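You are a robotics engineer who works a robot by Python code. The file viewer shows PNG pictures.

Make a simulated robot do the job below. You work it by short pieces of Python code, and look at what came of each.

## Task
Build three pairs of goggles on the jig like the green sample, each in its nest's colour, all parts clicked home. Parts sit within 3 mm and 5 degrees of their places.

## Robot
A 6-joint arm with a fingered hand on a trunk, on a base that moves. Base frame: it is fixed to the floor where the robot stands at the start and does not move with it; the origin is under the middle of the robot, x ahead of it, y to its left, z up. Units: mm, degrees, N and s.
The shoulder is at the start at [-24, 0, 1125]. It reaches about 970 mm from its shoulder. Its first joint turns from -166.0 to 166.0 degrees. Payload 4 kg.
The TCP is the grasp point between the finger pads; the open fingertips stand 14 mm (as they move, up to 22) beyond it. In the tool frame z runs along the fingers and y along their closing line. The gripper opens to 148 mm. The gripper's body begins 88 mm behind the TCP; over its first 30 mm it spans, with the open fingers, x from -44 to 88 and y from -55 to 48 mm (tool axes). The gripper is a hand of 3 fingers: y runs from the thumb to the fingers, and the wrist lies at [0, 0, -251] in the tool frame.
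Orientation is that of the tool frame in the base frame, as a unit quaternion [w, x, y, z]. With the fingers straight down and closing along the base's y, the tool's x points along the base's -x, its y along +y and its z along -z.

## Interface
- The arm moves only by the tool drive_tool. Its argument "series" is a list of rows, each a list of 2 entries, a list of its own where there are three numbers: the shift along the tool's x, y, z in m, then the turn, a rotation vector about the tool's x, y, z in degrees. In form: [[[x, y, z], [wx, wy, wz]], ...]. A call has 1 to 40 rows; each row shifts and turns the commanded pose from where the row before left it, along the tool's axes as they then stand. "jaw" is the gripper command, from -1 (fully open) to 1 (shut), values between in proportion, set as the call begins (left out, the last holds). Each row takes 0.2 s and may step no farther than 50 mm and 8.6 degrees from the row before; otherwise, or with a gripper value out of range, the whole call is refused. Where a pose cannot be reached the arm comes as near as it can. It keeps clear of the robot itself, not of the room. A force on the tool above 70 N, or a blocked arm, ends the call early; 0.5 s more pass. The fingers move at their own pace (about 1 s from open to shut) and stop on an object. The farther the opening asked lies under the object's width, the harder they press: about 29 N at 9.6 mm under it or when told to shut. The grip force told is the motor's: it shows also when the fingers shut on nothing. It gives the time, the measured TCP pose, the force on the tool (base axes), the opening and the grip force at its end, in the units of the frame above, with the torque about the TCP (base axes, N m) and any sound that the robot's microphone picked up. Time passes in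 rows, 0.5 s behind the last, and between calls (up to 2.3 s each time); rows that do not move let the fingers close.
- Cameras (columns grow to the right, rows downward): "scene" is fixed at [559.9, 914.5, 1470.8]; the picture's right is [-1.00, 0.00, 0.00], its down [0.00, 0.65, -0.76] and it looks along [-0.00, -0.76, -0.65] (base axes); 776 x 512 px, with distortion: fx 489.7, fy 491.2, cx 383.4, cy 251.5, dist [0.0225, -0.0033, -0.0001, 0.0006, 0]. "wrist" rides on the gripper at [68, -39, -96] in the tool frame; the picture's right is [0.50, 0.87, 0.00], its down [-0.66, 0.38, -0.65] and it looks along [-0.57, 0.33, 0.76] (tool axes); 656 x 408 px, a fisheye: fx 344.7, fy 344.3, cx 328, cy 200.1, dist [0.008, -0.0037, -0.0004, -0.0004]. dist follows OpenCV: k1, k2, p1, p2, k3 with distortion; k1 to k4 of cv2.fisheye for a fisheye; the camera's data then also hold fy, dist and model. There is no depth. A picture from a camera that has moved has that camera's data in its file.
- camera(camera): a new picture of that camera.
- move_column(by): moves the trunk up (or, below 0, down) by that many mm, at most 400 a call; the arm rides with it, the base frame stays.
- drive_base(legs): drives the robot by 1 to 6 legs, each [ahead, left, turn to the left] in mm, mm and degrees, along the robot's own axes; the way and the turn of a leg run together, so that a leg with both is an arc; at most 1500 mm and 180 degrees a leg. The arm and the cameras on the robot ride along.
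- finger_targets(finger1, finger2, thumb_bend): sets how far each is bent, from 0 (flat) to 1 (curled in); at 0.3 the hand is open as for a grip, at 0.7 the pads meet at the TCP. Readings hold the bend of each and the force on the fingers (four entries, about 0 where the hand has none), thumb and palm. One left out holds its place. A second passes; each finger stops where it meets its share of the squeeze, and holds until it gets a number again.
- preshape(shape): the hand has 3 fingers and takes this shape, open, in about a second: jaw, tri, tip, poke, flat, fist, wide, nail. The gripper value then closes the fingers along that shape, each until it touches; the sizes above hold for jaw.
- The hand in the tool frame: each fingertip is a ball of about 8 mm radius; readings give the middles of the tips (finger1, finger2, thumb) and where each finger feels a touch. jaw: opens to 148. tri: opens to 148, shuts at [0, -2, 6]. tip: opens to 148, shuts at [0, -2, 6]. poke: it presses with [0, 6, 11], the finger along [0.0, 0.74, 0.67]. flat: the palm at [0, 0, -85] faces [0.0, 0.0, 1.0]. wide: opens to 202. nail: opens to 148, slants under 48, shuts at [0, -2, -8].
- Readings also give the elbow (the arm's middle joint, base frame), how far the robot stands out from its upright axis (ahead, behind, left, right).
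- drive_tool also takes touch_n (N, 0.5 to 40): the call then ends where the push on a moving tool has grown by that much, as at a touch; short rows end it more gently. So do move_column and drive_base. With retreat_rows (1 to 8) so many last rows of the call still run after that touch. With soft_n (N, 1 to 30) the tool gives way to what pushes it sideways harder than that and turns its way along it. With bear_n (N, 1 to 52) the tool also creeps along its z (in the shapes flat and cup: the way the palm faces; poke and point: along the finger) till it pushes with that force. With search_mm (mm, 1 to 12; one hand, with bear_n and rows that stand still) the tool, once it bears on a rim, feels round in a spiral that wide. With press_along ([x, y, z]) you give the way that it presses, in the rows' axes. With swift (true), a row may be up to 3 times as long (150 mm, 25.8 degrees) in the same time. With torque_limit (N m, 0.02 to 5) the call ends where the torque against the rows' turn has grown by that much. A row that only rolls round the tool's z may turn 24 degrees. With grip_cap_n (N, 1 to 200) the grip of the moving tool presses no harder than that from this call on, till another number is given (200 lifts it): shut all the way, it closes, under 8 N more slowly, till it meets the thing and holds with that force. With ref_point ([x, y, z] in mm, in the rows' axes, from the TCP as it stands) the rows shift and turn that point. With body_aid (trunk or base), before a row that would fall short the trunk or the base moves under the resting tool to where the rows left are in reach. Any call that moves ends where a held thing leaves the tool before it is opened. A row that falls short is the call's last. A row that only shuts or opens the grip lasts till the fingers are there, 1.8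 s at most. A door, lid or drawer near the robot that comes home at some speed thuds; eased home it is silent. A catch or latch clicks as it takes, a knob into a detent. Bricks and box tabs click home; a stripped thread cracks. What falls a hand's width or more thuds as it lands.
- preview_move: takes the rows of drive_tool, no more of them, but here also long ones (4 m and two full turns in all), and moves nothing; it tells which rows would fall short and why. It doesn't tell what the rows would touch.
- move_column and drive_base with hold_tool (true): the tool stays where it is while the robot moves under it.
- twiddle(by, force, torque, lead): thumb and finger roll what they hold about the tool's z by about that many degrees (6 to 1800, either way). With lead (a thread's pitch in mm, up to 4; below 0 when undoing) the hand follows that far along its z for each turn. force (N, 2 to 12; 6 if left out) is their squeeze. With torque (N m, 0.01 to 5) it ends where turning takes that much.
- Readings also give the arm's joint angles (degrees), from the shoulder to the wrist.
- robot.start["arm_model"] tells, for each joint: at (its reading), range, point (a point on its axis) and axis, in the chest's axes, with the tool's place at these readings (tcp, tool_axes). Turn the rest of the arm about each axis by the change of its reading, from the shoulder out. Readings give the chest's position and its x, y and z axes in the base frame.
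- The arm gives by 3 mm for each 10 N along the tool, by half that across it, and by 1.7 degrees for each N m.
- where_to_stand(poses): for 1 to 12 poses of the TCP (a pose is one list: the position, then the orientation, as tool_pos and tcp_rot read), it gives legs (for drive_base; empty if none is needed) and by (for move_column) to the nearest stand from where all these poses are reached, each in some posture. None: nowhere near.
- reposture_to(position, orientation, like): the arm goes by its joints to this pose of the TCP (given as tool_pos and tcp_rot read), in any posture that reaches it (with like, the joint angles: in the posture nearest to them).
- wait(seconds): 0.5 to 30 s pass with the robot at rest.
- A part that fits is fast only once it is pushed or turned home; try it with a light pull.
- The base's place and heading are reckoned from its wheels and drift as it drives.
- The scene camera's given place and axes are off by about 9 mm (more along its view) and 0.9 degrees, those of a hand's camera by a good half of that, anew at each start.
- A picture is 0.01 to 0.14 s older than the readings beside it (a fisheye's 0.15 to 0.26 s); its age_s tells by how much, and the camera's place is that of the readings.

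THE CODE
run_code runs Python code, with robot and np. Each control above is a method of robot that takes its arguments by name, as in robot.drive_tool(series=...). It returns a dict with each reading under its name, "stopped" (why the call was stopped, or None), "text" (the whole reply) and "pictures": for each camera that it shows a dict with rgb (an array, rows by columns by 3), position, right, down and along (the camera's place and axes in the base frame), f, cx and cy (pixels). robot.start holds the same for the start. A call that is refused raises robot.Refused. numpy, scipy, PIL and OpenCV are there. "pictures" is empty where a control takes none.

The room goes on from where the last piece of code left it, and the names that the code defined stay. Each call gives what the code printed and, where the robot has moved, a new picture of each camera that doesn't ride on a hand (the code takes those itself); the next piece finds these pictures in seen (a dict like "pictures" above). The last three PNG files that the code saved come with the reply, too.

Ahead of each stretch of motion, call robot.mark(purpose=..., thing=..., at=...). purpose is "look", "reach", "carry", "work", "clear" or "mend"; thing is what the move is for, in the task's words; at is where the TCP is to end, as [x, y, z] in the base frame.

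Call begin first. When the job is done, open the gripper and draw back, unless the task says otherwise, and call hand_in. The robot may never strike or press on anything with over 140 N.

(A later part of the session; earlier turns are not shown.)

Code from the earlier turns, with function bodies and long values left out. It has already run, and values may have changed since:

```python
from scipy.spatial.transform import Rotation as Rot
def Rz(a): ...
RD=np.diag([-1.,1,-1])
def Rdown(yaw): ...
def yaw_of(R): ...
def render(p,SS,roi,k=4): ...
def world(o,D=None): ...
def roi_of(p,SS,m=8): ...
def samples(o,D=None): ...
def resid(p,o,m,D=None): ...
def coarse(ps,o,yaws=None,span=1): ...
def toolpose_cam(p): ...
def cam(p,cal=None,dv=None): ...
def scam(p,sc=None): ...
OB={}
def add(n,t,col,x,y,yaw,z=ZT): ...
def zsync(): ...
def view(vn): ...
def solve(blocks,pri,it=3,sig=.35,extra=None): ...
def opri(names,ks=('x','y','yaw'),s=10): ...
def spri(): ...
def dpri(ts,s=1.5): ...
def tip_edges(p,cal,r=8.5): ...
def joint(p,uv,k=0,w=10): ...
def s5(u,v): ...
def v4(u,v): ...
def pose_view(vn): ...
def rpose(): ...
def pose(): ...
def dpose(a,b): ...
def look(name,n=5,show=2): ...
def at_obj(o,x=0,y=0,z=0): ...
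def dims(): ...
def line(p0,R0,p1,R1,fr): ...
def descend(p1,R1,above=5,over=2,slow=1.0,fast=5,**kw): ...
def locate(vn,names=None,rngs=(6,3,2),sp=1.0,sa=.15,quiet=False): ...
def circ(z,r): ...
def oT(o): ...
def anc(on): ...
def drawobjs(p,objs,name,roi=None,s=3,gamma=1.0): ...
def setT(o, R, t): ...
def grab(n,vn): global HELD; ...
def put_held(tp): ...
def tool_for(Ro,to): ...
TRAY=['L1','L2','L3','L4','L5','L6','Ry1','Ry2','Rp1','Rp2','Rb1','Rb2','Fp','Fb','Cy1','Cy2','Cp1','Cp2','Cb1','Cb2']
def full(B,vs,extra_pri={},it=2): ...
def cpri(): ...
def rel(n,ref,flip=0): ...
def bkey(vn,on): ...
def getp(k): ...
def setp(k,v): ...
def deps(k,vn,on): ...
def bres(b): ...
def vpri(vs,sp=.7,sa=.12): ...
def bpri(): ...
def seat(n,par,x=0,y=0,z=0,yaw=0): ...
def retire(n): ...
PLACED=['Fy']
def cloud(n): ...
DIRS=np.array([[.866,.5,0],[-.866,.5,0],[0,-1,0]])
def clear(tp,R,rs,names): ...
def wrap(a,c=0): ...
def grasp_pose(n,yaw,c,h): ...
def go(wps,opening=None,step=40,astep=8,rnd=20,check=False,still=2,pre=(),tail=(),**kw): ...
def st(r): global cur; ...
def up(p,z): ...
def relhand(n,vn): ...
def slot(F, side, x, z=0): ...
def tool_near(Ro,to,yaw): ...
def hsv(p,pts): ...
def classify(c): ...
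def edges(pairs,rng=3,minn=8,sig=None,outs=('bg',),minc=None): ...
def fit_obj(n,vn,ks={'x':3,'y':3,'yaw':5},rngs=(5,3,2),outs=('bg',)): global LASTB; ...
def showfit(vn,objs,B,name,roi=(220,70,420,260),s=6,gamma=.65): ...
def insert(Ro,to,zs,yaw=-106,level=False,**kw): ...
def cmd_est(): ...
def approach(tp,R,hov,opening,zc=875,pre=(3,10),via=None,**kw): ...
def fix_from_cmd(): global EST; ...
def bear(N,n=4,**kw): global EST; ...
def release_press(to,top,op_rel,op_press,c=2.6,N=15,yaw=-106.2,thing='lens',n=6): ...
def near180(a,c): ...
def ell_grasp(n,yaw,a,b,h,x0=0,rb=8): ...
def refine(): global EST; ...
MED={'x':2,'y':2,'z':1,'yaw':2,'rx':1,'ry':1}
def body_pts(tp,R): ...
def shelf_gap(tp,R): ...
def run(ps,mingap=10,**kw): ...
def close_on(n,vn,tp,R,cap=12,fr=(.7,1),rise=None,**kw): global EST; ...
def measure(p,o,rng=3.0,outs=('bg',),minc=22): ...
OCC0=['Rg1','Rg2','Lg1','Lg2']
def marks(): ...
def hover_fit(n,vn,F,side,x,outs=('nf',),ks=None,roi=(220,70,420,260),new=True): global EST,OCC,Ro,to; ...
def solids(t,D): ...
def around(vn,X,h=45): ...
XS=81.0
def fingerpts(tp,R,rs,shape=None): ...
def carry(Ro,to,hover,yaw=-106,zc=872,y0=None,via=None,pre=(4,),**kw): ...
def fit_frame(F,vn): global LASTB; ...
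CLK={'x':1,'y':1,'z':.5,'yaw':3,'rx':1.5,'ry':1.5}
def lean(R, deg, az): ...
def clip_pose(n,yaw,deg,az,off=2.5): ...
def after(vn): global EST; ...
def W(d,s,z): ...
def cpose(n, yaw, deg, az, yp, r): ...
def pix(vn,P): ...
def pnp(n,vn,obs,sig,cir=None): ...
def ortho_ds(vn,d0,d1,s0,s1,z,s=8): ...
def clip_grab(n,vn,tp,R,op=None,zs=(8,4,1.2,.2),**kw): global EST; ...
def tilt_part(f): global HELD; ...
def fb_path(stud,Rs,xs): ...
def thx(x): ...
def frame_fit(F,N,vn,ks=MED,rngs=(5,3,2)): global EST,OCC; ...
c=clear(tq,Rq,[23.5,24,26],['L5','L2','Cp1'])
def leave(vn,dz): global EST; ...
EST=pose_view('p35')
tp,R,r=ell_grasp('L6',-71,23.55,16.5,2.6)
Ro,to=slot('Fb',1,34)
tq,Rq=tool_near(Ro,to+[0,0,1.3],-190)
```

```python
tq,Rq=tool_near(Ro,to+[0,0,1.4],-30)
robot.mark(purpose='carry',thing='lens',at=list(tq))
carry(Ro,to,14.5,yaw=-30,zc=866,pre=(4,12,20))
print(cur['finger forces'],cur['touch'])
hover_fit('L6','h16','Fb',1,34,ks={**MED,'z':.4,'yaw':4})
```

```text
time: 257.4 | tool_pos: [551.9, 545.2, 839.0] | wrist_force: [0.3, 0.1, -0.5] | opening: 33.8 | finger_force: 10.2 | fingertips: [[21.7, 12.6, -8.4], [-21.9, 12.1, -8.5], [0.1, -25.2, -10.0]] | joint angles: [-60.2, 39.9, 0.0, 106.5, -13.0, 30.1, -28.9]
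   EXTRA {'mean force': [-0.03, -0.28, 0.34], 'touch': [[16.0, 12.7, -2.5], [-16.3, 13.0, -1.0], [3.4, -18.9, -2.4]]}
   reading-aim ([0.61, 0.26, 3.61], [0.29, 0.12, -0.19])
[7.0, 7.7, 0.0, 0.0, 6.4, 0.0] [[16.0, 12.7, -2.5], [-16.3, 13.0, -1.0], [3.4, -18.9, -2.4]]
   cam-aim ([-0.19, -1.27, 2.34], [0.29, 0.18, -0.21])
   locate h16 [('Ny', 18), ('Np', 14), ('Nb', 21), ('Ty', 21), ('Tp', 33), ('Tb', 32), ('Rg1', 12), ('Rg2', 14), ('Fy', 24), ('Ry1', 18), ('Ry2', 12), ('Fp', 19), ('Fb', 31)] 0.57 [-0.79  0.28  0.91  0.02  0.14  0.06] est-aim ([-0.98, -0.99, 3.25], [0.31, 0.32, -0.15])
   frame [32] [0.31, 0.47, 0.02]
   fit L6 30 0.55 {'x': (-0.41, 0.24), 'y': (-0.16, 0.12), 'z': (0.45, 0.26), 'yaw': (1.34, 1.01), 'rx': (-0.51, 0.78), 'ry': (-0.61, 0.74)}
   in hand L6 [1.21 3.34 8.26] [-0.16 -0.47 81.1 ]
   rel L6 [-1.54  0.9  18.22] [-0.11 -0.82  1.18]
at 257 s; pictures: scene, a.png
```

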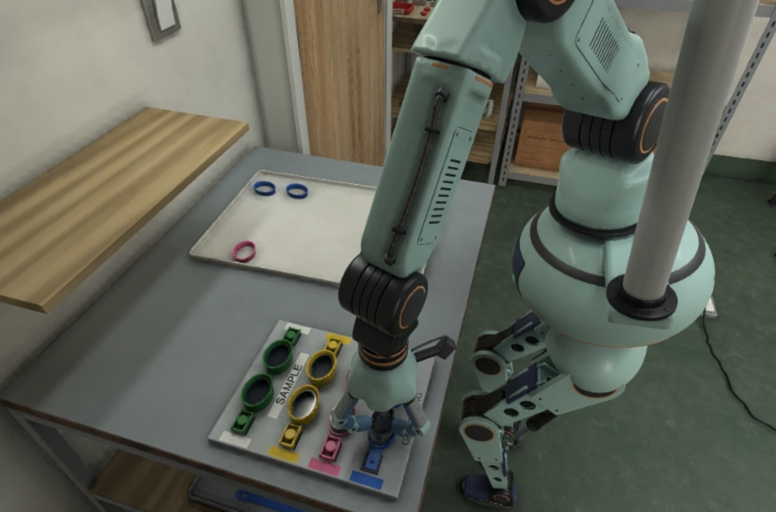

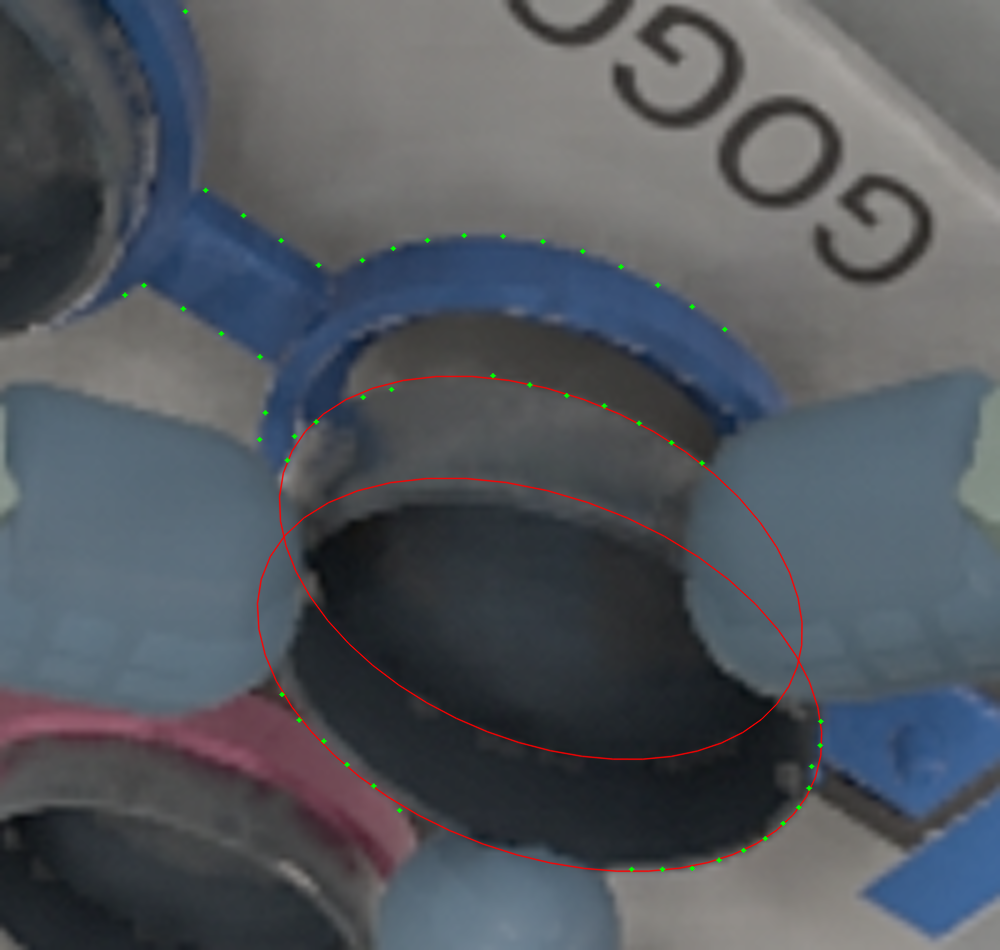

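```python
robot.mark(purpose='work',thing='lens',at=list(tq))
insert(Ro,to,(14.5,11.3,9.2,7.5,5.9,4.4,3.1,1.9,.8,0,0,0),yaw=-30,touch_n=14)
print(cur['finger forces'],cur['touch'])
look('i17',show=0); put_held(pose_view('i17')); OCC=OCC0+PLACED+['L6']; locate('i17',marks()); put_held(pose_view('i17')); rel('L6',(Ro,to))
showfit('i17',['L6'],[],'a.png',s=4)
```

```text
time: 260.0 | tool_pos: [553.3, 546.1, 822.0] | wrist_force: [0.2, -2.0, 6.2] | opening: 33.7 | finger_force: 9.9 | fingertips: [[22.6, 11.2, -8.1], [-20.6, 12.2, -7.9], [0.1, -25.2, -10.0]] | joint angles: [-60.1, 42.3, 0.0, 105.4, -14.0, 29.3, -27.1]
   EXTRA {'mean force': [-0.31, -1.12, 6.01], 'touch': [[16.9, 12.1, -1.9], [-15.0, 12.8, -1.1], [5.2, -20.3, -2.1]], 'heard': 'snap'}
   reading-aim ([1.76, 0.89, 1.56], [-0.13, -0.22, 0.11])
[8.9, 8.4, 0.0, 0.1, 8.3, 0.0] [[16.9, 12.1, -1.9], [-15.0, 12.8, -1.1], [5.2, -20.3, -2.1]]
   cam-aim ([0.29, 0.02, 1.84], [-0.05, -0.16, 0.24])
   locate i17 [('Ny', 18), ('Np', 14), ('Nb', 31), ('Ty', 19), ('Tp', 28), ('Tb', 37), ('Rg1', 12), ('Rg2', 17), ('Fy', 17), ('Ry1', 10), ('Ry2', 10), ('Fp', 29), ('Fb', 27)] 0.58 [-0.22  0.05  0.18 -0.06  0.08 -0.05] est-aim ([0.07, 0.07, 2.02], [-0.11, -0.08, 0.2])
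   rel L6 [ 0.07 -0.05  2.01] [-0.27 -0.38  0.2 ]
at 260 s; pictures: scene, a.png
```

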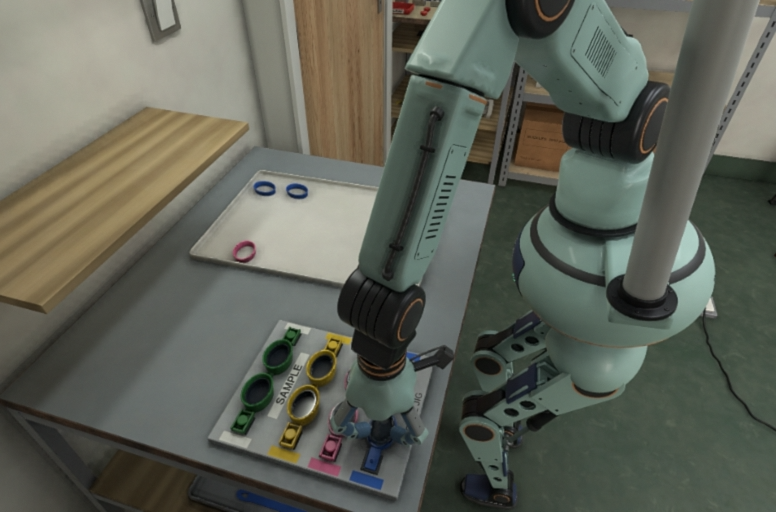

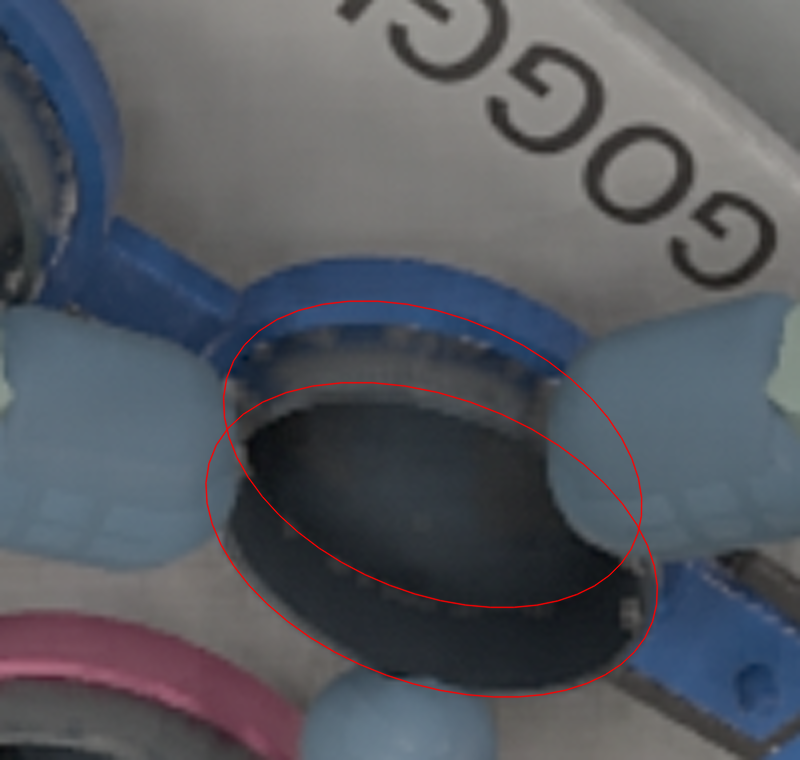

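```python
seat('L6','Fb',34,0,1.4,0); PLACED.append('L6')
leave('i17',1.8)
R=Rdown(near180(OB['Cb1']['yaw']+90,-50)); tp=at_obj(OB['Cb1'])-R[:,1]*3
robot.mark(purpose='reach',thing='blue clip',at=list(tp))
approach(tp,R,15,41,zc=862,pre=(2.2,6,15))
OCC=[]; look('p37',show=0); locate('p37',TRAY); EST=pose_view('p37'); fit_obj('Cb1','p37'); showfit('p37',['Cb1'],LASTB,'a.png',roi=(150,20,520,300),s=3)
```

```text
time: 264.5 | tool_pos: [544.5, 80.5, 818.7] | wrist_force: [-0.8, 0.3, 0.3] | opening: 40.7 | finger_force: 0.2 | fingertips: [[24.8, 13.6, -8.1], [-25.5, 14.3, -7.8], [0.2, -26.9, -9.2]] | joint angles: [2.8, 30.0, 0.0, 130.2, 1.0, 12.2, -59.6]
   EXTRA {'mean force': [0.3, 0.23, -0.39]}
   reading-aim ([1.13, 2.17, -0.09], [-0.26, -0.01, 0.14])
   cam-aim ([0.97, 0.44, -1.19], [-0.12, -0.03, 0.11])
   locate p37 [('Rp1', 43), ('Rb1', 47), ('Cb1', 17), ('Cb2', 16)] 0.39 [ 0.06  0.32  0.53 -0.07  0.19  0.02] est-aim ([1.03, 0.76, -0.66], [-0.19, 0.15, 0.13])
   fit Cb1 20 0.21 {'x': (-0.12, 0.09), 'y': (-0.03, 0.08), 'yaw': (0.18, 0.48)}
at 265 s; pictures: scene, a.png
```

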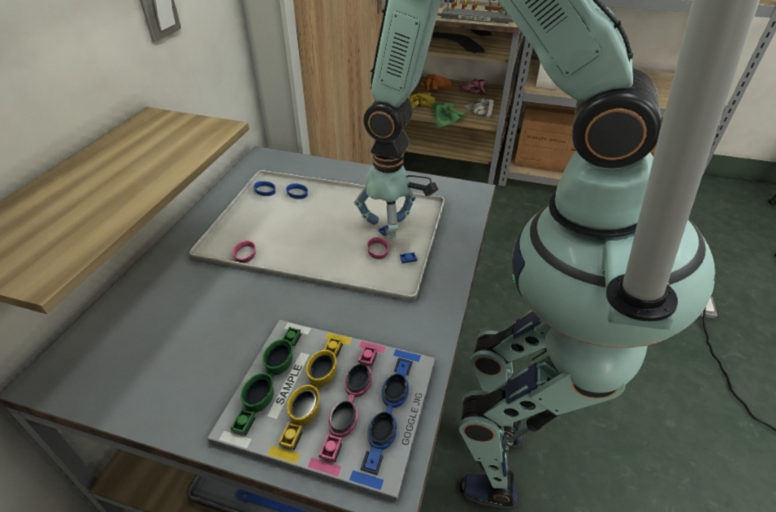

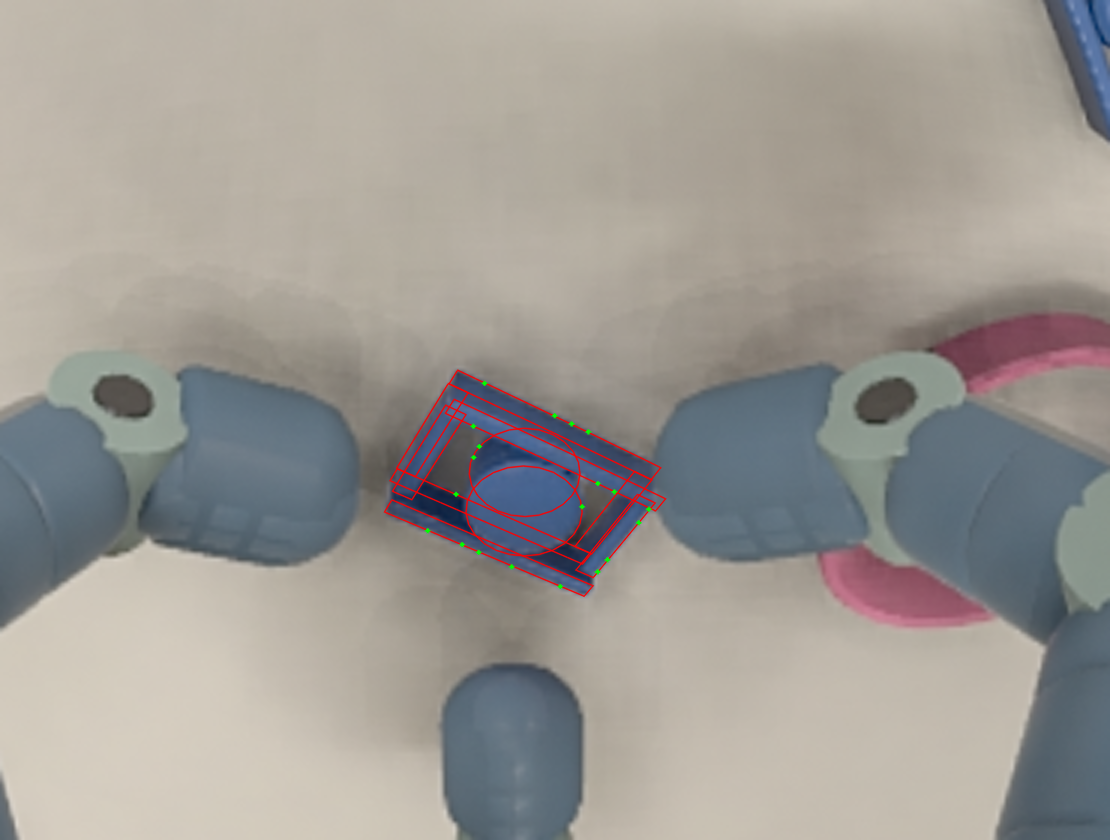

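```python
R=Rdown(near180(OB['Cb1']['yaw']+90,-50)); tp=at_obj(OB['Cb1'])-R[:,1]*3
clip_grab('Cb1','p38',tp,R,op=33,zs=(11.5,6.5,2,.1))
assert 19<cur['opening']<26
Ro,to=slot('Fb',-1,XS)
robot.mark(purpose='carry',thing='blue clip',at=list(tool_near(Ro,to+[0,0,3.3],-16)[0]))
carry(Ro,to,15.5,yaw=-16,zc=862,pre=(4,12,20))
print(cur['finger forces'],cur['touch'])
hover_fit('Cb1','h17','Fb',-1,XS,outs=('bg','dark'),ks=CLK)
```

```text
clear [(4.2, 'Rp1'), (36.7, 'Rp1'), (55.2, 'Rp1')]
time: 265.8 | tool_pos: [543.2, 79.9, 805.1] | wrist_force: [-1.0, 1.3, -0.3] | opening: 32.1 | finger_force: 0.1 | fingertips: [[19.6, 11.2, -8.6], [-18.5, 11.3, -9.0], [-0.6, -24.1, -8.5]] | joint angles: [2.9, 32.2, 0.0, 130.0, 1.2, 10.2, -59.9]
   reading-aim ([-0.06, 1.61, 1.21], [-0.26, -0.01, -0.04])
time: 267.6 | tool_pos: [543.5, 78.6, 803.7] | wrist_force: [-0.1, 1.2, 3.0] | opening: 24.9 | finger_force: 4.8 | fingertips: [[16.7, 9.2, -9.2], [-17.8, 9.5, -8.2], [-0.7, -19.6, -9.7]] | joint angles: [2.9, 32.3, 0.0, 130.0, 1.3, 10.1, -60.0]
   EXTRA {'mean force': [-0.17, 0.41, 2.32], 'touch': [[9.9, 10.3, -3.9], [-10.6, 9.3, -4.9], [-0.2, -14.1, -6.6]]}
[3.6, 3.5, 0.0, 0.0, 2.4, 0.0] [[9.9, 10.3, -3.9], [-10.6, 9.3, -4.9], [-0.2, -14.1, -6.6]]
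   cam-aim ([-0.85, -1.13, 1.6], [-0.29, -0.02, -0.08])
   locate p38 [('Rp1', 44), ('Rb1', 13), ('Cb2', 22)] 0.45 [ 0.63  0.51 -0.54  0.1   0.04  0.04] est-aim ([-0.22, -0.61, 1.06], [-0.18, 0.03, -0.04])
   fit Cb1 17 0.11 {'x': (-0.89, 0.4), 'y': (-0.23, 0.2), 'z': (0.17, 0.42), 'yaw': (-0.39, 0.68), 'rx': (-1.19, 1.03), 'ry': (0.36, 0.86)}
   in hand Cb1 [-0.52  1.84 -0.35] [-1.07  0.22 89.64]
time: 271.5 | tool_pos: [517.9, 437.4, 828.5] | wrist_force: [0.3, 0.4, 0.1] | opening: 24.1 | finger_force: 5.1 | fingertips: [[16.3, 8.9, -8.3], [-17.8, 9.5, -8.2], [0.2, -18.7, -9.0]] | joint angles: [-51.6, 33.2, 0.0, 124.6, -15.6, 18.5, -24.1]
   EXTRA {'mean force': [-0.32, 0.11, -0.26], 'touch': [[10.4, 9.9, -5.2], [-11.6, 10.1, -5.5], [-2.0, -13.8, -1.5]]}
   reading-aim ([0.72, 0.63, 1.16], [0.2, -0.02, -0.11])
[4.1, 4.1, 0.0, 0.0, 1.1, 0.0] [[10.4, 9.9, -5.2], [-11.6, 10.1, -5.5], [-2.0, -13.8, -1.5]]
   cam-aim ([1.44, 0.54, 0.36], [0.2, -0.09, -0.15])
   locate h17 [('Ny', 18), ('Np', 10), ('Nb', 18), ('Ty', 31), ('Tp', 14), ('Tb', 24), ('Rg1', 10), ('Rg2', 30), ('Fy', 25), ('Fp', 25)] 0.41 [-1.1  -0.27  0.64  0.02  0.06  0.04] est-aim ([0.34, 0.27, 1.0], [0.23, -0.03, -0.11])
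   fit Cb1 10 0.93 {'x': (0.21, 0.41), 'y': (0.59, 0.17), 'z': (-0.11, 0.43), 'yaw': (-0.22, 1.32), 'rx': (3.02, 1.08), 'ry': (-2.08, 0.85)}
   in hand Cb1 [-0.55  2.47 -0.23] [ 1.95 -1.86 89.41]
   rel Cb1 [ 0.98 -0.28 16.39] [ 3.06 -2.31 -0.39]
at 272 s; pictures: scene, b.png, a.png
```

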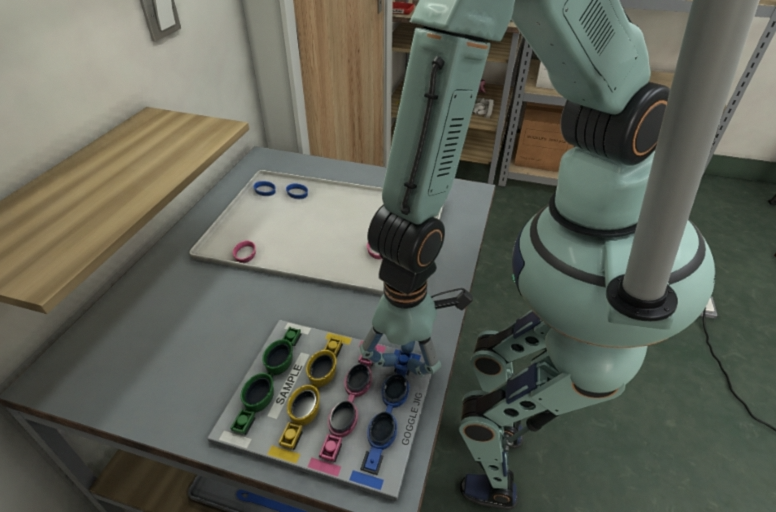

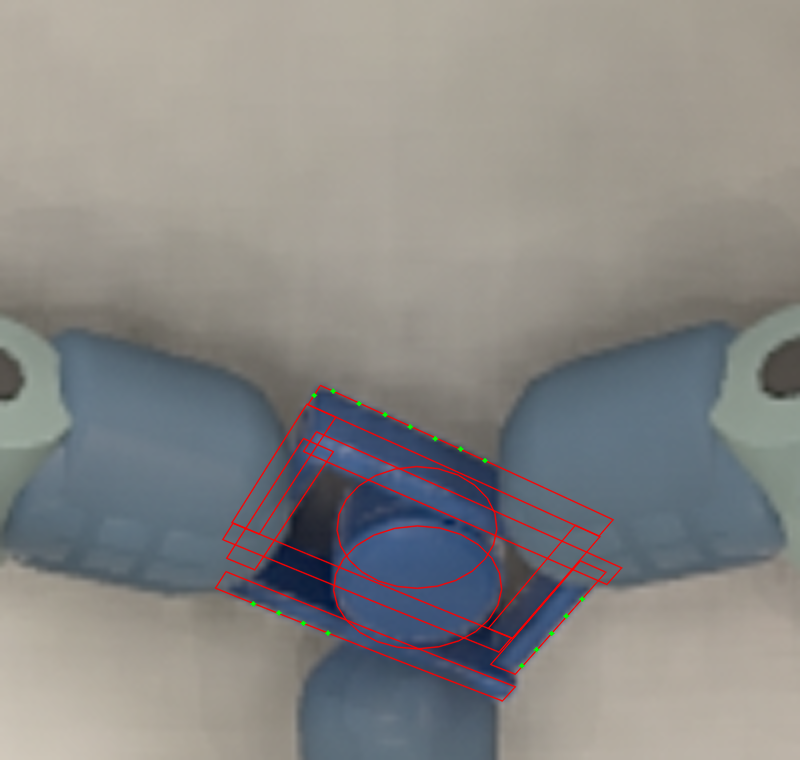

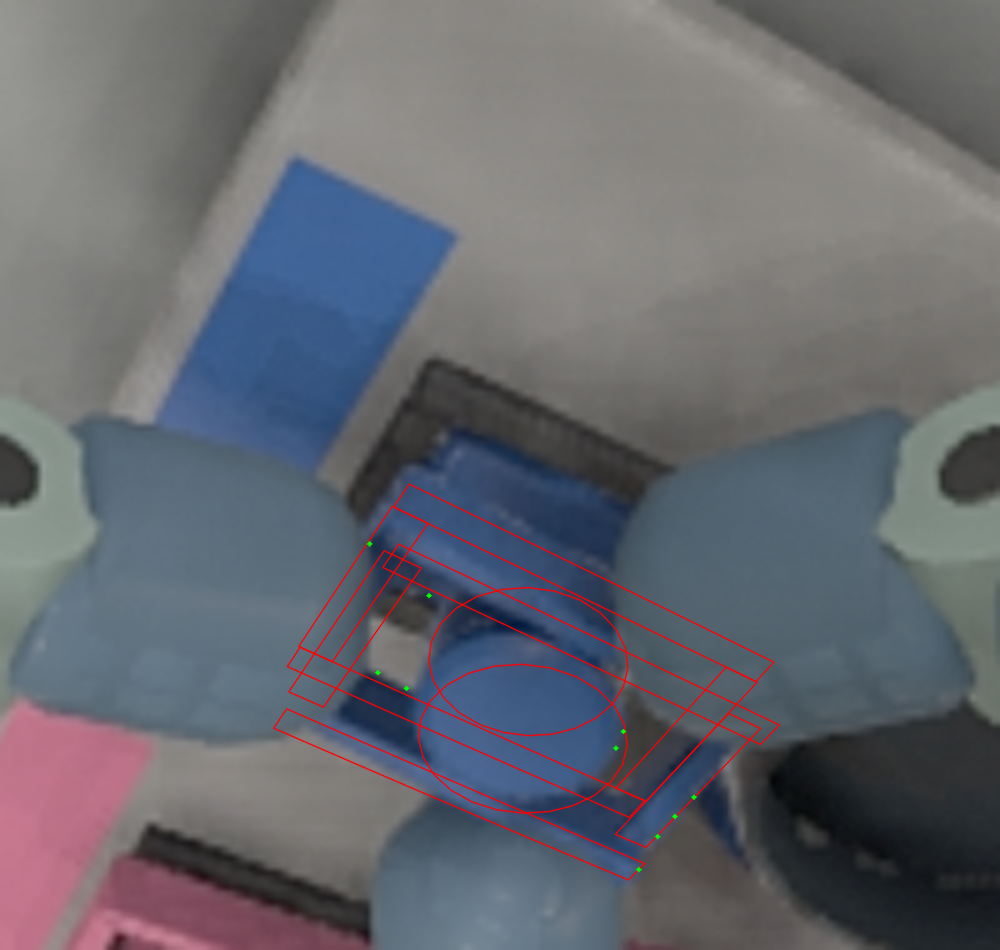

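```python
showfit('h17',[],[],'a.png',roi=(270,140,380,260),s=9,gamma=.6); showfit('h12',[],[],'b.png',roi=(270,140,380,260),s=9,gamma=.6)
```

```text
at 272 s; pictures: a.png, b.png
```

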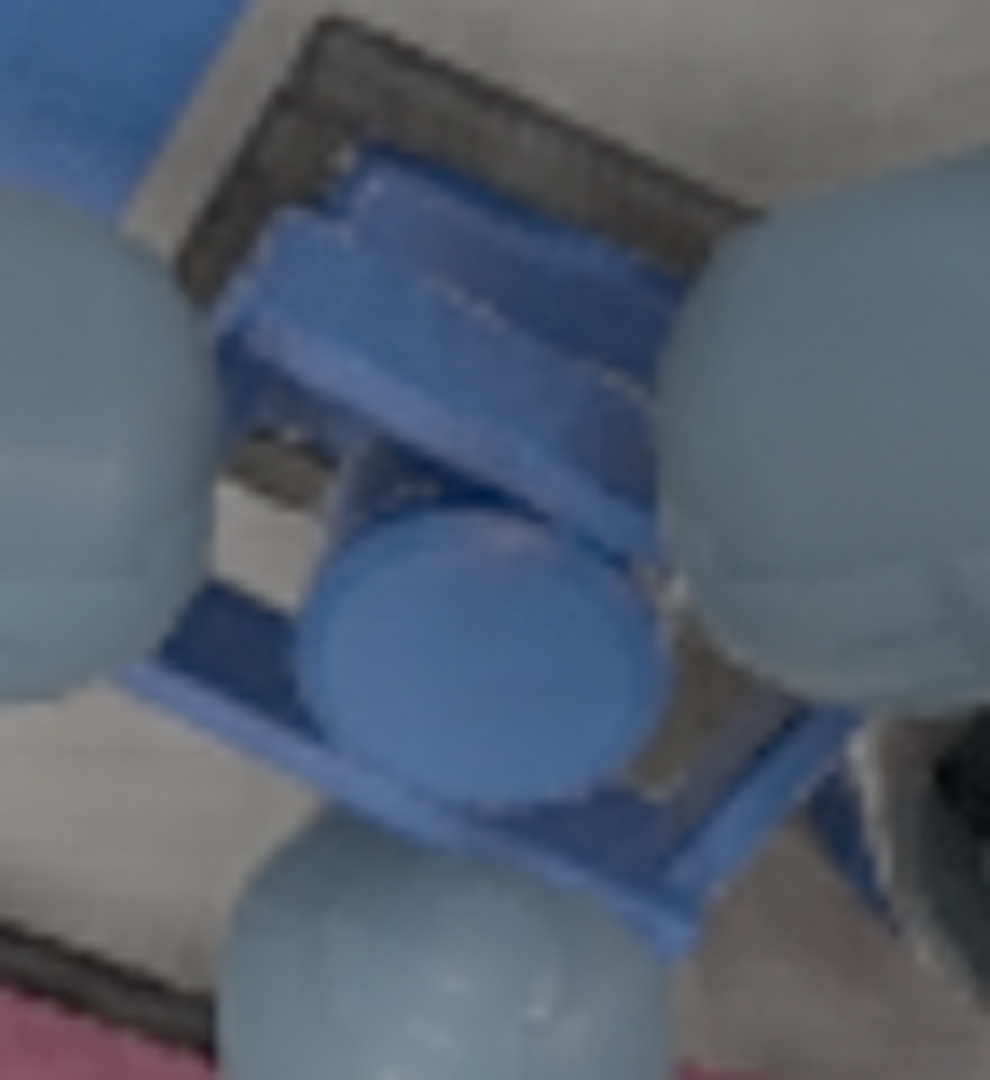

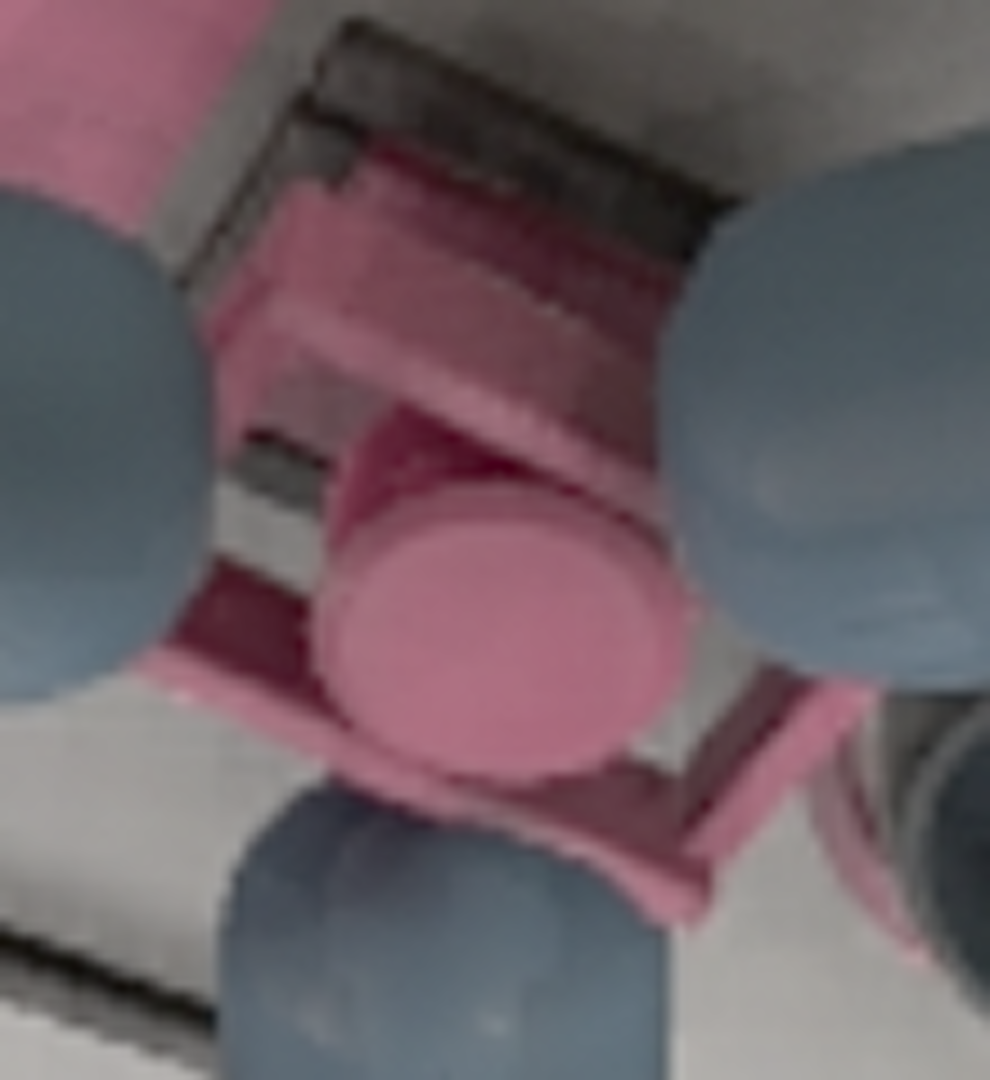

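```python
HELD=('Cb1',RD@Rot.from_euler('xyz',[.3,2.2,-90.4],degrees=True).as_matrix(),np.array([-.55,2.2,.5]))
put_held(pose_view('h17')); rel('Cb1',(Ro,to)); showfit('h17',['Cb1'],[],'b.png',s=4)
robot.mark(purpose='work',thing='blue clip',at=list(tool_near(Ro,to+[0,0,3.3],-16)[0]))
insert(Ro,to,(13,10.7,9.2,7.8,6.6,5.4,4.2,3.0,1.9,1.2,1.2,1.2),yaw=-16,level=True,touch_n=7)
print(cur['finger forces'],cur['touch'])
look('i18',show=0); put_held(pose_view('i18')); OCC=OCC0+PLACED+['Cb1']; locate('i18',marks()); put_held(pose_view('i18')); rel('Cb1',(Ro,to))
showfit('i18',['Cb1'],[],'a.png',s=4)
```

```text
rel Cb1 [ 0.72 -0.26 15.66] [-0.8   2.65 -0.2 ]
time: 274.1 | tool_pos: [517.7, 436.6, 816.7] | wrist_force: [-0.7, -0.3, 6.0] | opening: 25.2 | finger_force: 5.5 | fingertips: [[16.3, 8.9, -8.3], [-17.8, 9.5, -8.2], [-0.4, -19.2, -10.0]] | joint angles: [-52.7, 35.6, 0.0, 123.1, -21.6, 20.1, -17.2]
   EXTRA {'mean force': [-0.65, 0.02, 5.39], 'touch': [[10.0, 9.8, -5.0], [-10.6, 9.2, -5.7], [-0.2, -14.3, -4.2]], 'heard': 'snap'}
   reading-aim ([0.63, 0.15, 2.73], [-0.17, -0.03, -0.27])
[4.5, 4.3, 0.1, 0.1, 5.2, 0.0] [[10.0, 9.8, -5.0], [-10.6, 9.2, -5.7], [-0.2, -14.3, -4.2]]
   cam-aim ([1.61, 0.58, 3.25], [-0.09, 0.03, -0.21])
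   locate i18 [('Ny', 17), ('Np', 10), ('Nb', 17), ('Ty', 24), ('Tp', 14), ('Tb', 25), ('Rg2', 16), ('Fy', 25), ('Ry1', 12), ('Fp', 15)] 0.48 [-1.7  -1.5  -0.68 -0.04  0.09  0.04] est-aim ([-0.09, -0.92, 2.57], [-0.13, 0.13, -0.17])
   rel Cb1 [-0.91 -0.18  3.76] [-0.08 -0.16 -0.17]
at 274 s; pictures: scene, b.png, a.png
```

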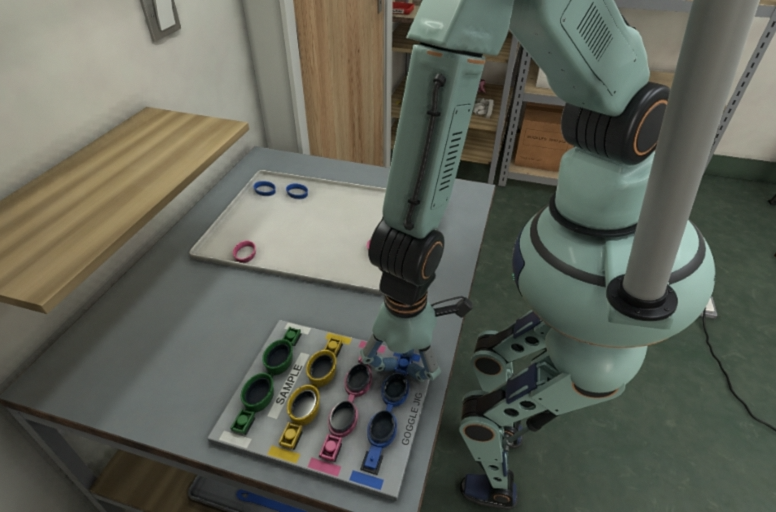

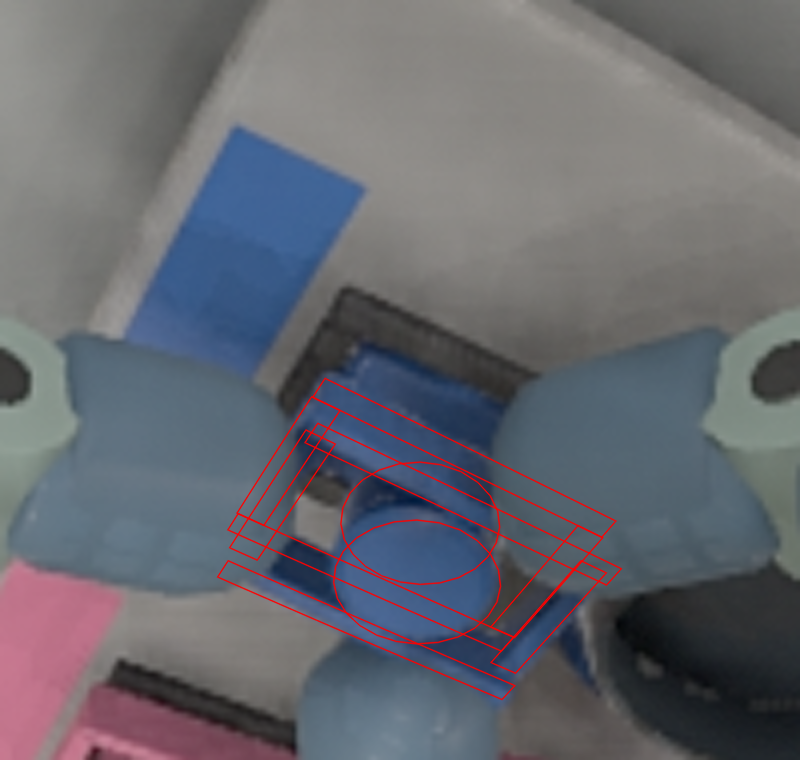

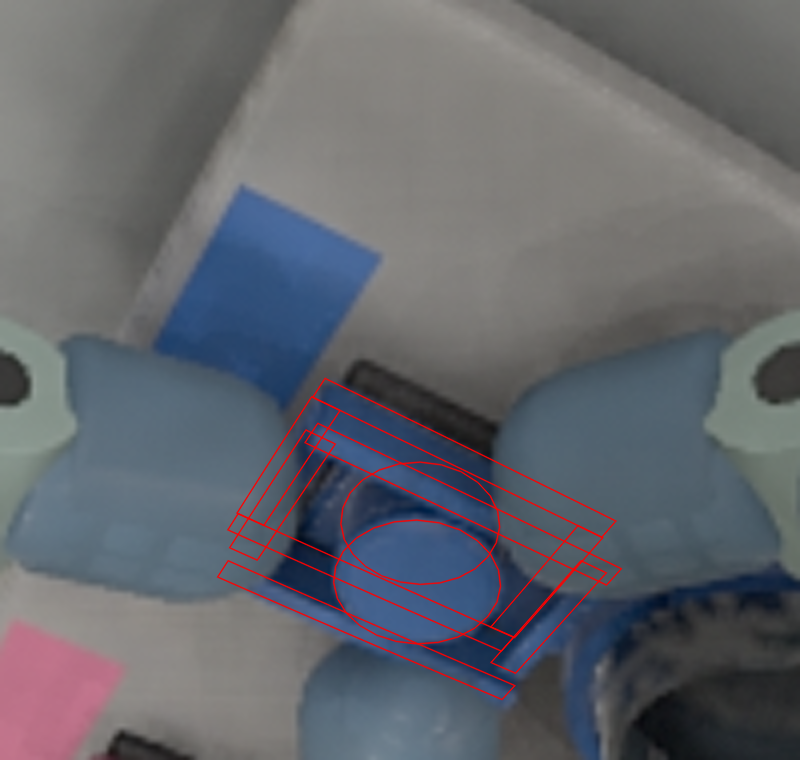

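```python
seat('Cb1','Fb',-XS,0,3.5,0); PLACED.append('Cb1')
def cpose2(n,k,deg,az,r,off=2.7):
    ya=OB[n]['yaw']; e=np.array([np.cos(np.radians(ya)),np.sin(np.radians(ya)),0]); R=lean(Rdown(ya-30+k),deg,az)
    N=(DIRS*(r-6.2))@R.T; B=(DIRS*r+[0,0,-8.3])@R.T; low=min(N[:,2].min(),(B[:,2]-8).min())
    Nc=(DIRS*13.3+[0,0,-.9])@R.T
    return at_obj(OB[n])+e*off-[0,0,low],R,Nc[:,2]-low
print(OB['Cb2'])
for az in (-20,-45,-70):
    for deg in (3,4,5,6):
        tp,R,h=cpose2('Cb2',0,deg,az,23); print(az,deg,h.round(1),clear(tp,R,23,['wall','Rp1']),clear(tp,R,19.5,['wall'])[0])
```

```text
{'t': 'clip', 'col': 'blue', 'x': np.float64(501.3778499004055), 'y': np.float64(170.8398922840267), 'z': np.float64(803.7932704424891), 'yaw': np.float64(14.069407661488514), 'on': 'tray'}
-20 3 [2.3 1.1 1.6] [(-1.3, 'wall'), (3.6, 'Rp1'), (26.0, 'wall')] (0.1, 'wall')
-20 4 [2.8 1.2 1.9] [(-0.3, 'wall'), (3.3, 'Rp1'), (26.2, 'wall')] (1.1, 'wall')
-20 5 [3.3 1.3 2.2] [(0.6, 'wall'), (3.0, 'Rp1'), (26.4, 'wall')] (2.1, 'wall')
-20 6 [3.9 1.5 2.5] [(1.6, 'wall'), (2.8, 'Rp1'), (26.6, 'wall')] (3.1, 'wall')
-45 3 [2. 1. 1.] [(-1.4, 'wall'), (3.6, 'Rp1'), (25.8, 'wall')] (0.1, 'wall')
-45 4 [2.4 1.  1. ] [(-0.6, 'wall'), (3.2, 'Rp1'), (25.9, 'wall')] (0.9, 'wall')
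-45 5 [2.8 1.1 1.1] [(0.2, 'wall'), (2.9, 'Rp1'), (26.0, 'wall')] (1.8, 'wall')
-45 6 [3.3 1.2 1.2] [(1.1, 'wall'), (2.6, 'Rp1'), (26.1, 'wall')] (2.7, 'wall')
-70 3 [2.2 1.5 1. ] [(-1.5, 'wall'), (4.0, 'Rp1'), (25.7, 'wall')] (-0.0, 'wall')
-70 4 [2.8 1.8 1.2] [(-0.6, 'wall'), (3.9, 'Rp1'), (25.7, 'wall')] (0.9, 'wall')
-70 5 [3.3 2.1 1.3] [(0.3, 'wall'), (3.7, 'Rp1'), (25.8, 'wall')] (1.8, 'wall')
-70 6 [3.9 2.4 1.5] [(1.2, 'wall'), (3.6, 'Rp1'), (25.9, 'wall')] (2.6, 'wall')
at 274 s; pictures: none, as the robot has not moved
```

```python
leave('i18',1.7)
tp,R,h=cpose2('Cb2',0,5,-35,23)
robot.mark(purpose='reach',thing='blue clip',at=list(tp))
approach(tp,R,15,31,zc=858,pre=(2,6,15))
OCC=[]; look('p39',show=0)
locate('p39',TRAY); EST=pose_view('p39'); fit_obj('Cb2','p39'); showfit('p39',['Cb2','Rp1'],LASTB,'a.png',roi=(150,20,520,300),s=3)
```

```text
time: 277.6 | tool_pos: [506.2, 171.0, 818.3] | wrist_force: [0.9, 0.1, -0.7] | opening: 29.9 | finger_force: 0.1 | fingertips: [[19.9, 11.3, -8.2], [-19.5, 10.7, -8.5], [0.5, -23.7, -8.4]] | joint angles: [-8.8, 28.4, 0.0, 137.4, 5.5, 10.8, -87.3]
   EXTRA {'mean force': [-0.05, -0.06, -0.19]}
   reading-aim ([2.2, -0.5, -1.54], [-0.12, -0.19, -0.07])
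   cam-aim ([1.58, -0.2, -1.93], [-0.13, -0.4, -0.0])
   locate p39 [('Rp1', 97), ('Rb1', 38), ('Rb2', 44), ('Cb2', 42)] 0.43 [-0.39 -0.8  -0.93 -0.05  0.22 -0.05] est-aim ([1.19, -1.0, -2.86], [-0.18, -0.18, -0.05])
   fit Cb2 46 0.32 {'x': (0.18, 0.07), 'y': (-0.04, 0.04), 'yaw': (-1.93, 0.24)}
at 278 s; pictures: scene, a.png
```

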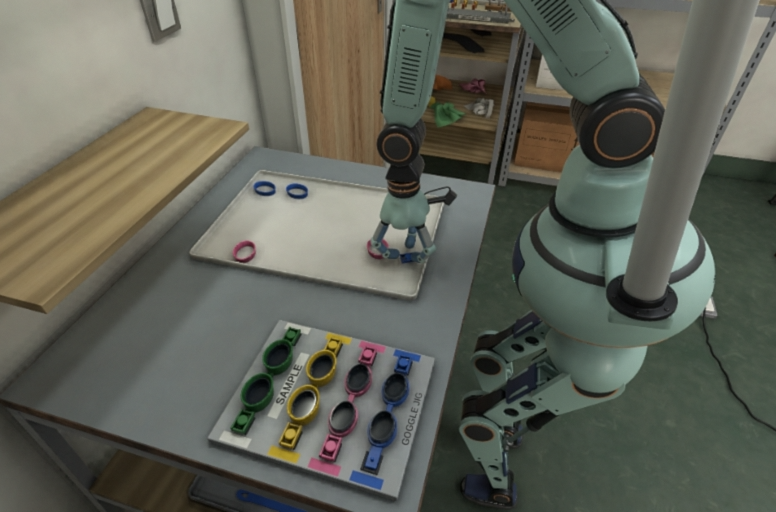

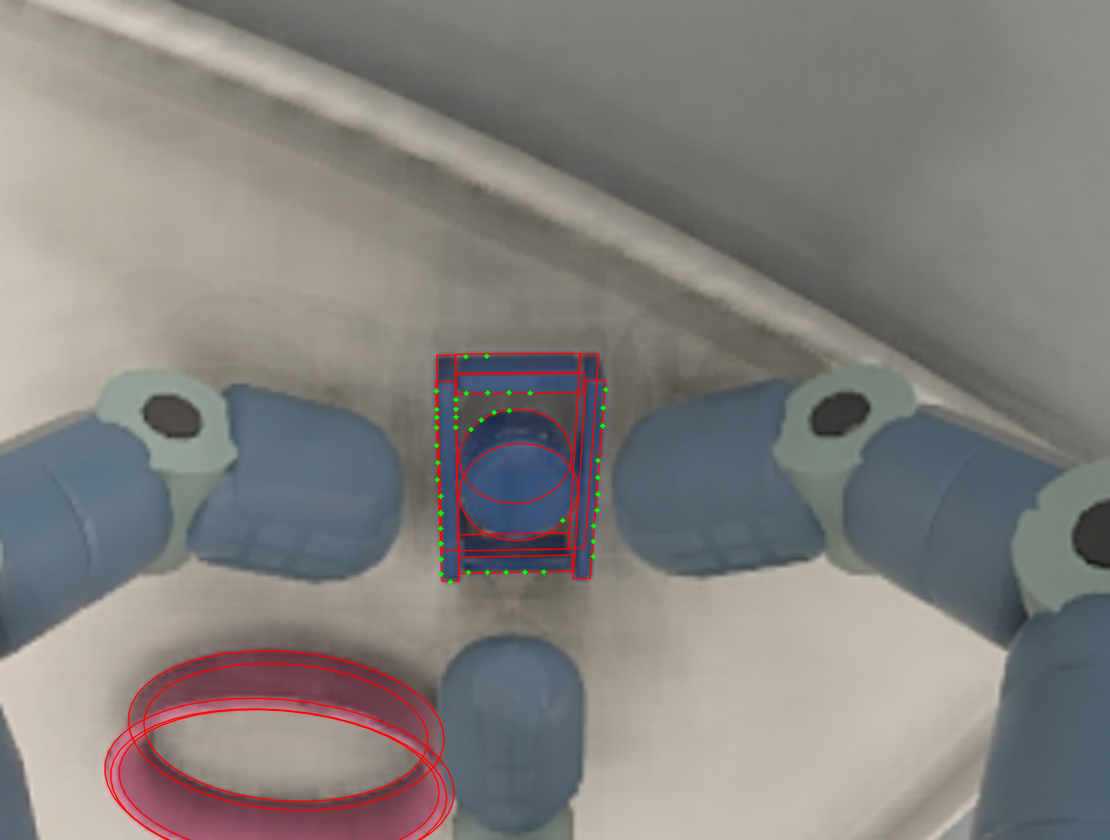

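```python
tp,R,h=cpose2('Cb2',0,5,-35,23)
clip_grab('Cb2','p40',tp,R,zs=(8.5,4.5,1.3,.1))
Ro,to=slot('Fb',1,XS); tq,Rq=tool_near(Ro,to+[0,0,3.3],43); print(yaw_of(Rq),clear(tq,Rq,20,['L2','L6','Cp2']),clear(tq,Rq,24,['L2','L6','Cp2']))
```

```text
clear [(1.1, 'wall'), (1.4, 'Rp1'), (25.7, 'wall')]
time: 278.7 | tool_pos: [504.8, 172.1, 806.2] | wrist_force: [0.3, -0.2, -0.2] | opening: 29.9 | finger_force: 0.1 | fingertips: [[19.9, 11.3, -8.2], [-19.5, 10.7, -8.5], [0.5, -23.7, -8.4]] | joint angles: [-8.8, 30.5, 0.0, 137.1, 8.8, 9.4, -88.9]
   reading-aim ([0.6, 0.73, 1.21], [0.44, -0.09, 0.11])
time: 280.3 | tool_pos: [504.7, 172.0, 806.1] | wrist_force: [0.0, -0.1, 4.2] | opening: 23.3 | finger_force: 5.1 | fingertips: [[17.6, 10.0, -8.4], [-15.7, 9.8, -9.6], [-0.2, -19.9, -8.7]] | joint angles: [-8.7, 30.6, 0.0, 137.1, 9.0, 9.3, -89.1]
   EXTRA {'mean force': [0.1, 0.08, 2.82], 'touch': [[14.8, 5.1, -2.0], [-9.7, 6.5, -4.0], [4.9, -13.7, -2.2]]}
[4.6, 3.9, 0.1, 0.1, 3.8, 0.1] [[14.8, 5.1, -2.0], [-9.7, 6.5, -4.0], [4.9, -13.7, -2.2]]
   cam-aim ([-1.08, 1.15, 0.39], [0.32, -0.1, 0.1])
   locate p40 [('Rp1', 97), ('Rb1', 34), ('Rb2', 22)] 0.3 [ 0.68 -0.88  0.29  0.    0.05 -0.02] est-aim ([-0.41, 0.28, 0.69], [0.32, -0.05, 0.08])
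   fit Cb2 26 0.28 {'x': (-1.38, 0.3), 'y': (0.95, 0.12), 'z': (-0.07, 0.38), 'yaw': (-2.21, 0.36), 'rx': (-0.49, 0.85), 'ry': (-0.13, 0.63)}
   in hand Cb2 [ 2.7  -2.1   1.49] [-4.34 -3.57 27.81]
45.76409807638562 [(11.8, 'L6'), (37.9, 'L6'), (6.7, 'Cp2')] [(11.9, 'L6'), (41.9, 'L6'), (3.9, 'Cp2')]
at 280 s; pictures: scene, b.png
```

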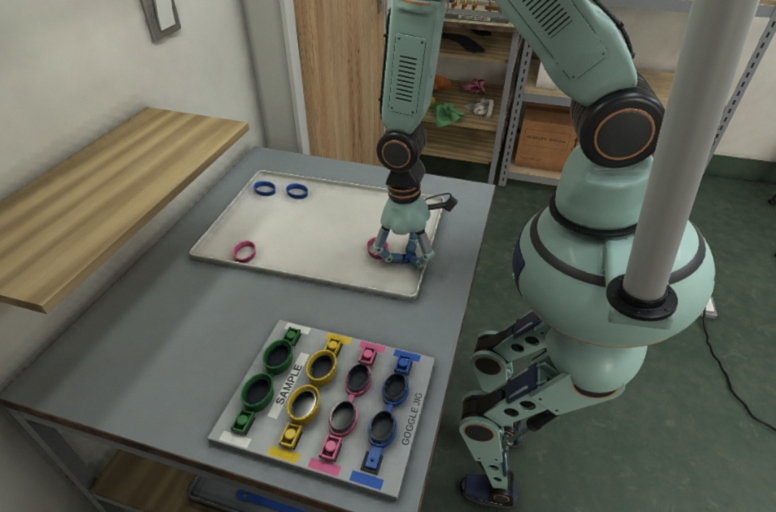

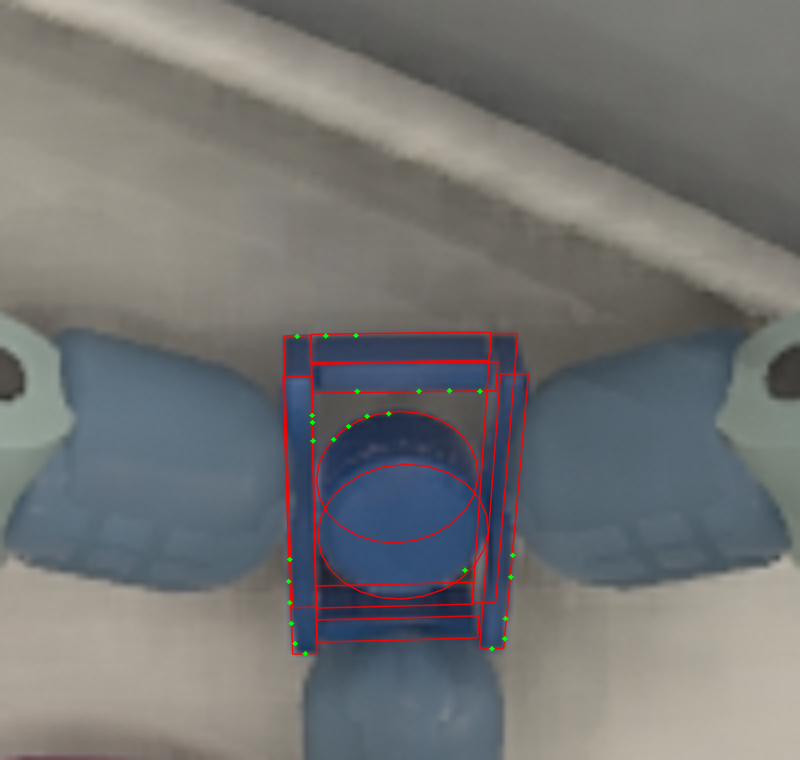

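```python
H0=HELD; tilt_part((.3,.8))
robot.mark(purpose='carry',thing='blue clip',at=list(tool_near(Ro,to+[0,0,3.3],43)[0]))
carry(Ro,to,15.5,yaw=43,zc=862,pre=(4,12,20))
print(cur['finger forces'],cur['touch'])
hover_fit('Cb2','h18','Fb',1,XS,outs=('bg','dark'),ks={**CLK,'rx':2.5,'ry':2.5})
showfit('h18',[],[],'b.png',roi=(270,130,380,250),s=9,gamma=.6)
```

```text
time: 285.0 | tool_pos: [562.7, 597.9, 828.9] | wrist_force: [0.2, 0.3, 0.2] | opening: 22.6 | finger_force: 3.2 | fingertips: [[17.6, 10.0, -8.4], [-15.4, 8.0, -9.1], [-0.2, -18.5, -9.3]] | joint angles: [-63.5, 47.3, 0.0, 92.3, -10.9, 40.5, -80.5]
   EXTRA {'mean force': [0.0, -0.05, 0.08], 'touch': [[13.4, 4.7, -4.2], [-12.2, 2.0, -2.1], [5.4, -14.1, -0.9]]}
   reading-aim ([-1.83, 0.69, -0.11], [0.03, -0.06, 0.04])
[2.6, 0.5, 0.0, 0.0, 2.6, 0.0] [[13.4, 4.7, -4.2], [-12.2, 2.0, -2.1], [5.4, -14.1, -0.9]]
   cam-aim ([-2.27, 0.97, -0.35], [0.0, -0.21, -0.08])
   locate h18 [('Ny', 8), ('Fy', 21), ('Ry1', 12), ('Fp', 9), ('Fb', 19)] 0.75 [-0.   -1.03 -0.16 -0.21 -0.07  0.21] est-aim ([-2.27, -0.06, -0.5], [-0.21, -0.28, 0.12])
   frame [18] [0.23, 0.23, 0.08]
   fit Cb2 13 0.8 {'x': (-0.75, 0.15), 'y': (-0.91, 0.48), 'z': (-0.05, 0.42), 'yaw': (3.47, 0.43), 'rx': (-0.48, 1.1), 'ry': (0.31, 2.0)}
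   in hand Cb2 [ 3.86 -2.2   1.61] [-1.96 -2.48 31.28]
   rel Cb2 [-1.71  2.76 14.95] [-0.81  0.44  3.53]
at 285 s; pictures: scene, a.png, b.png
```

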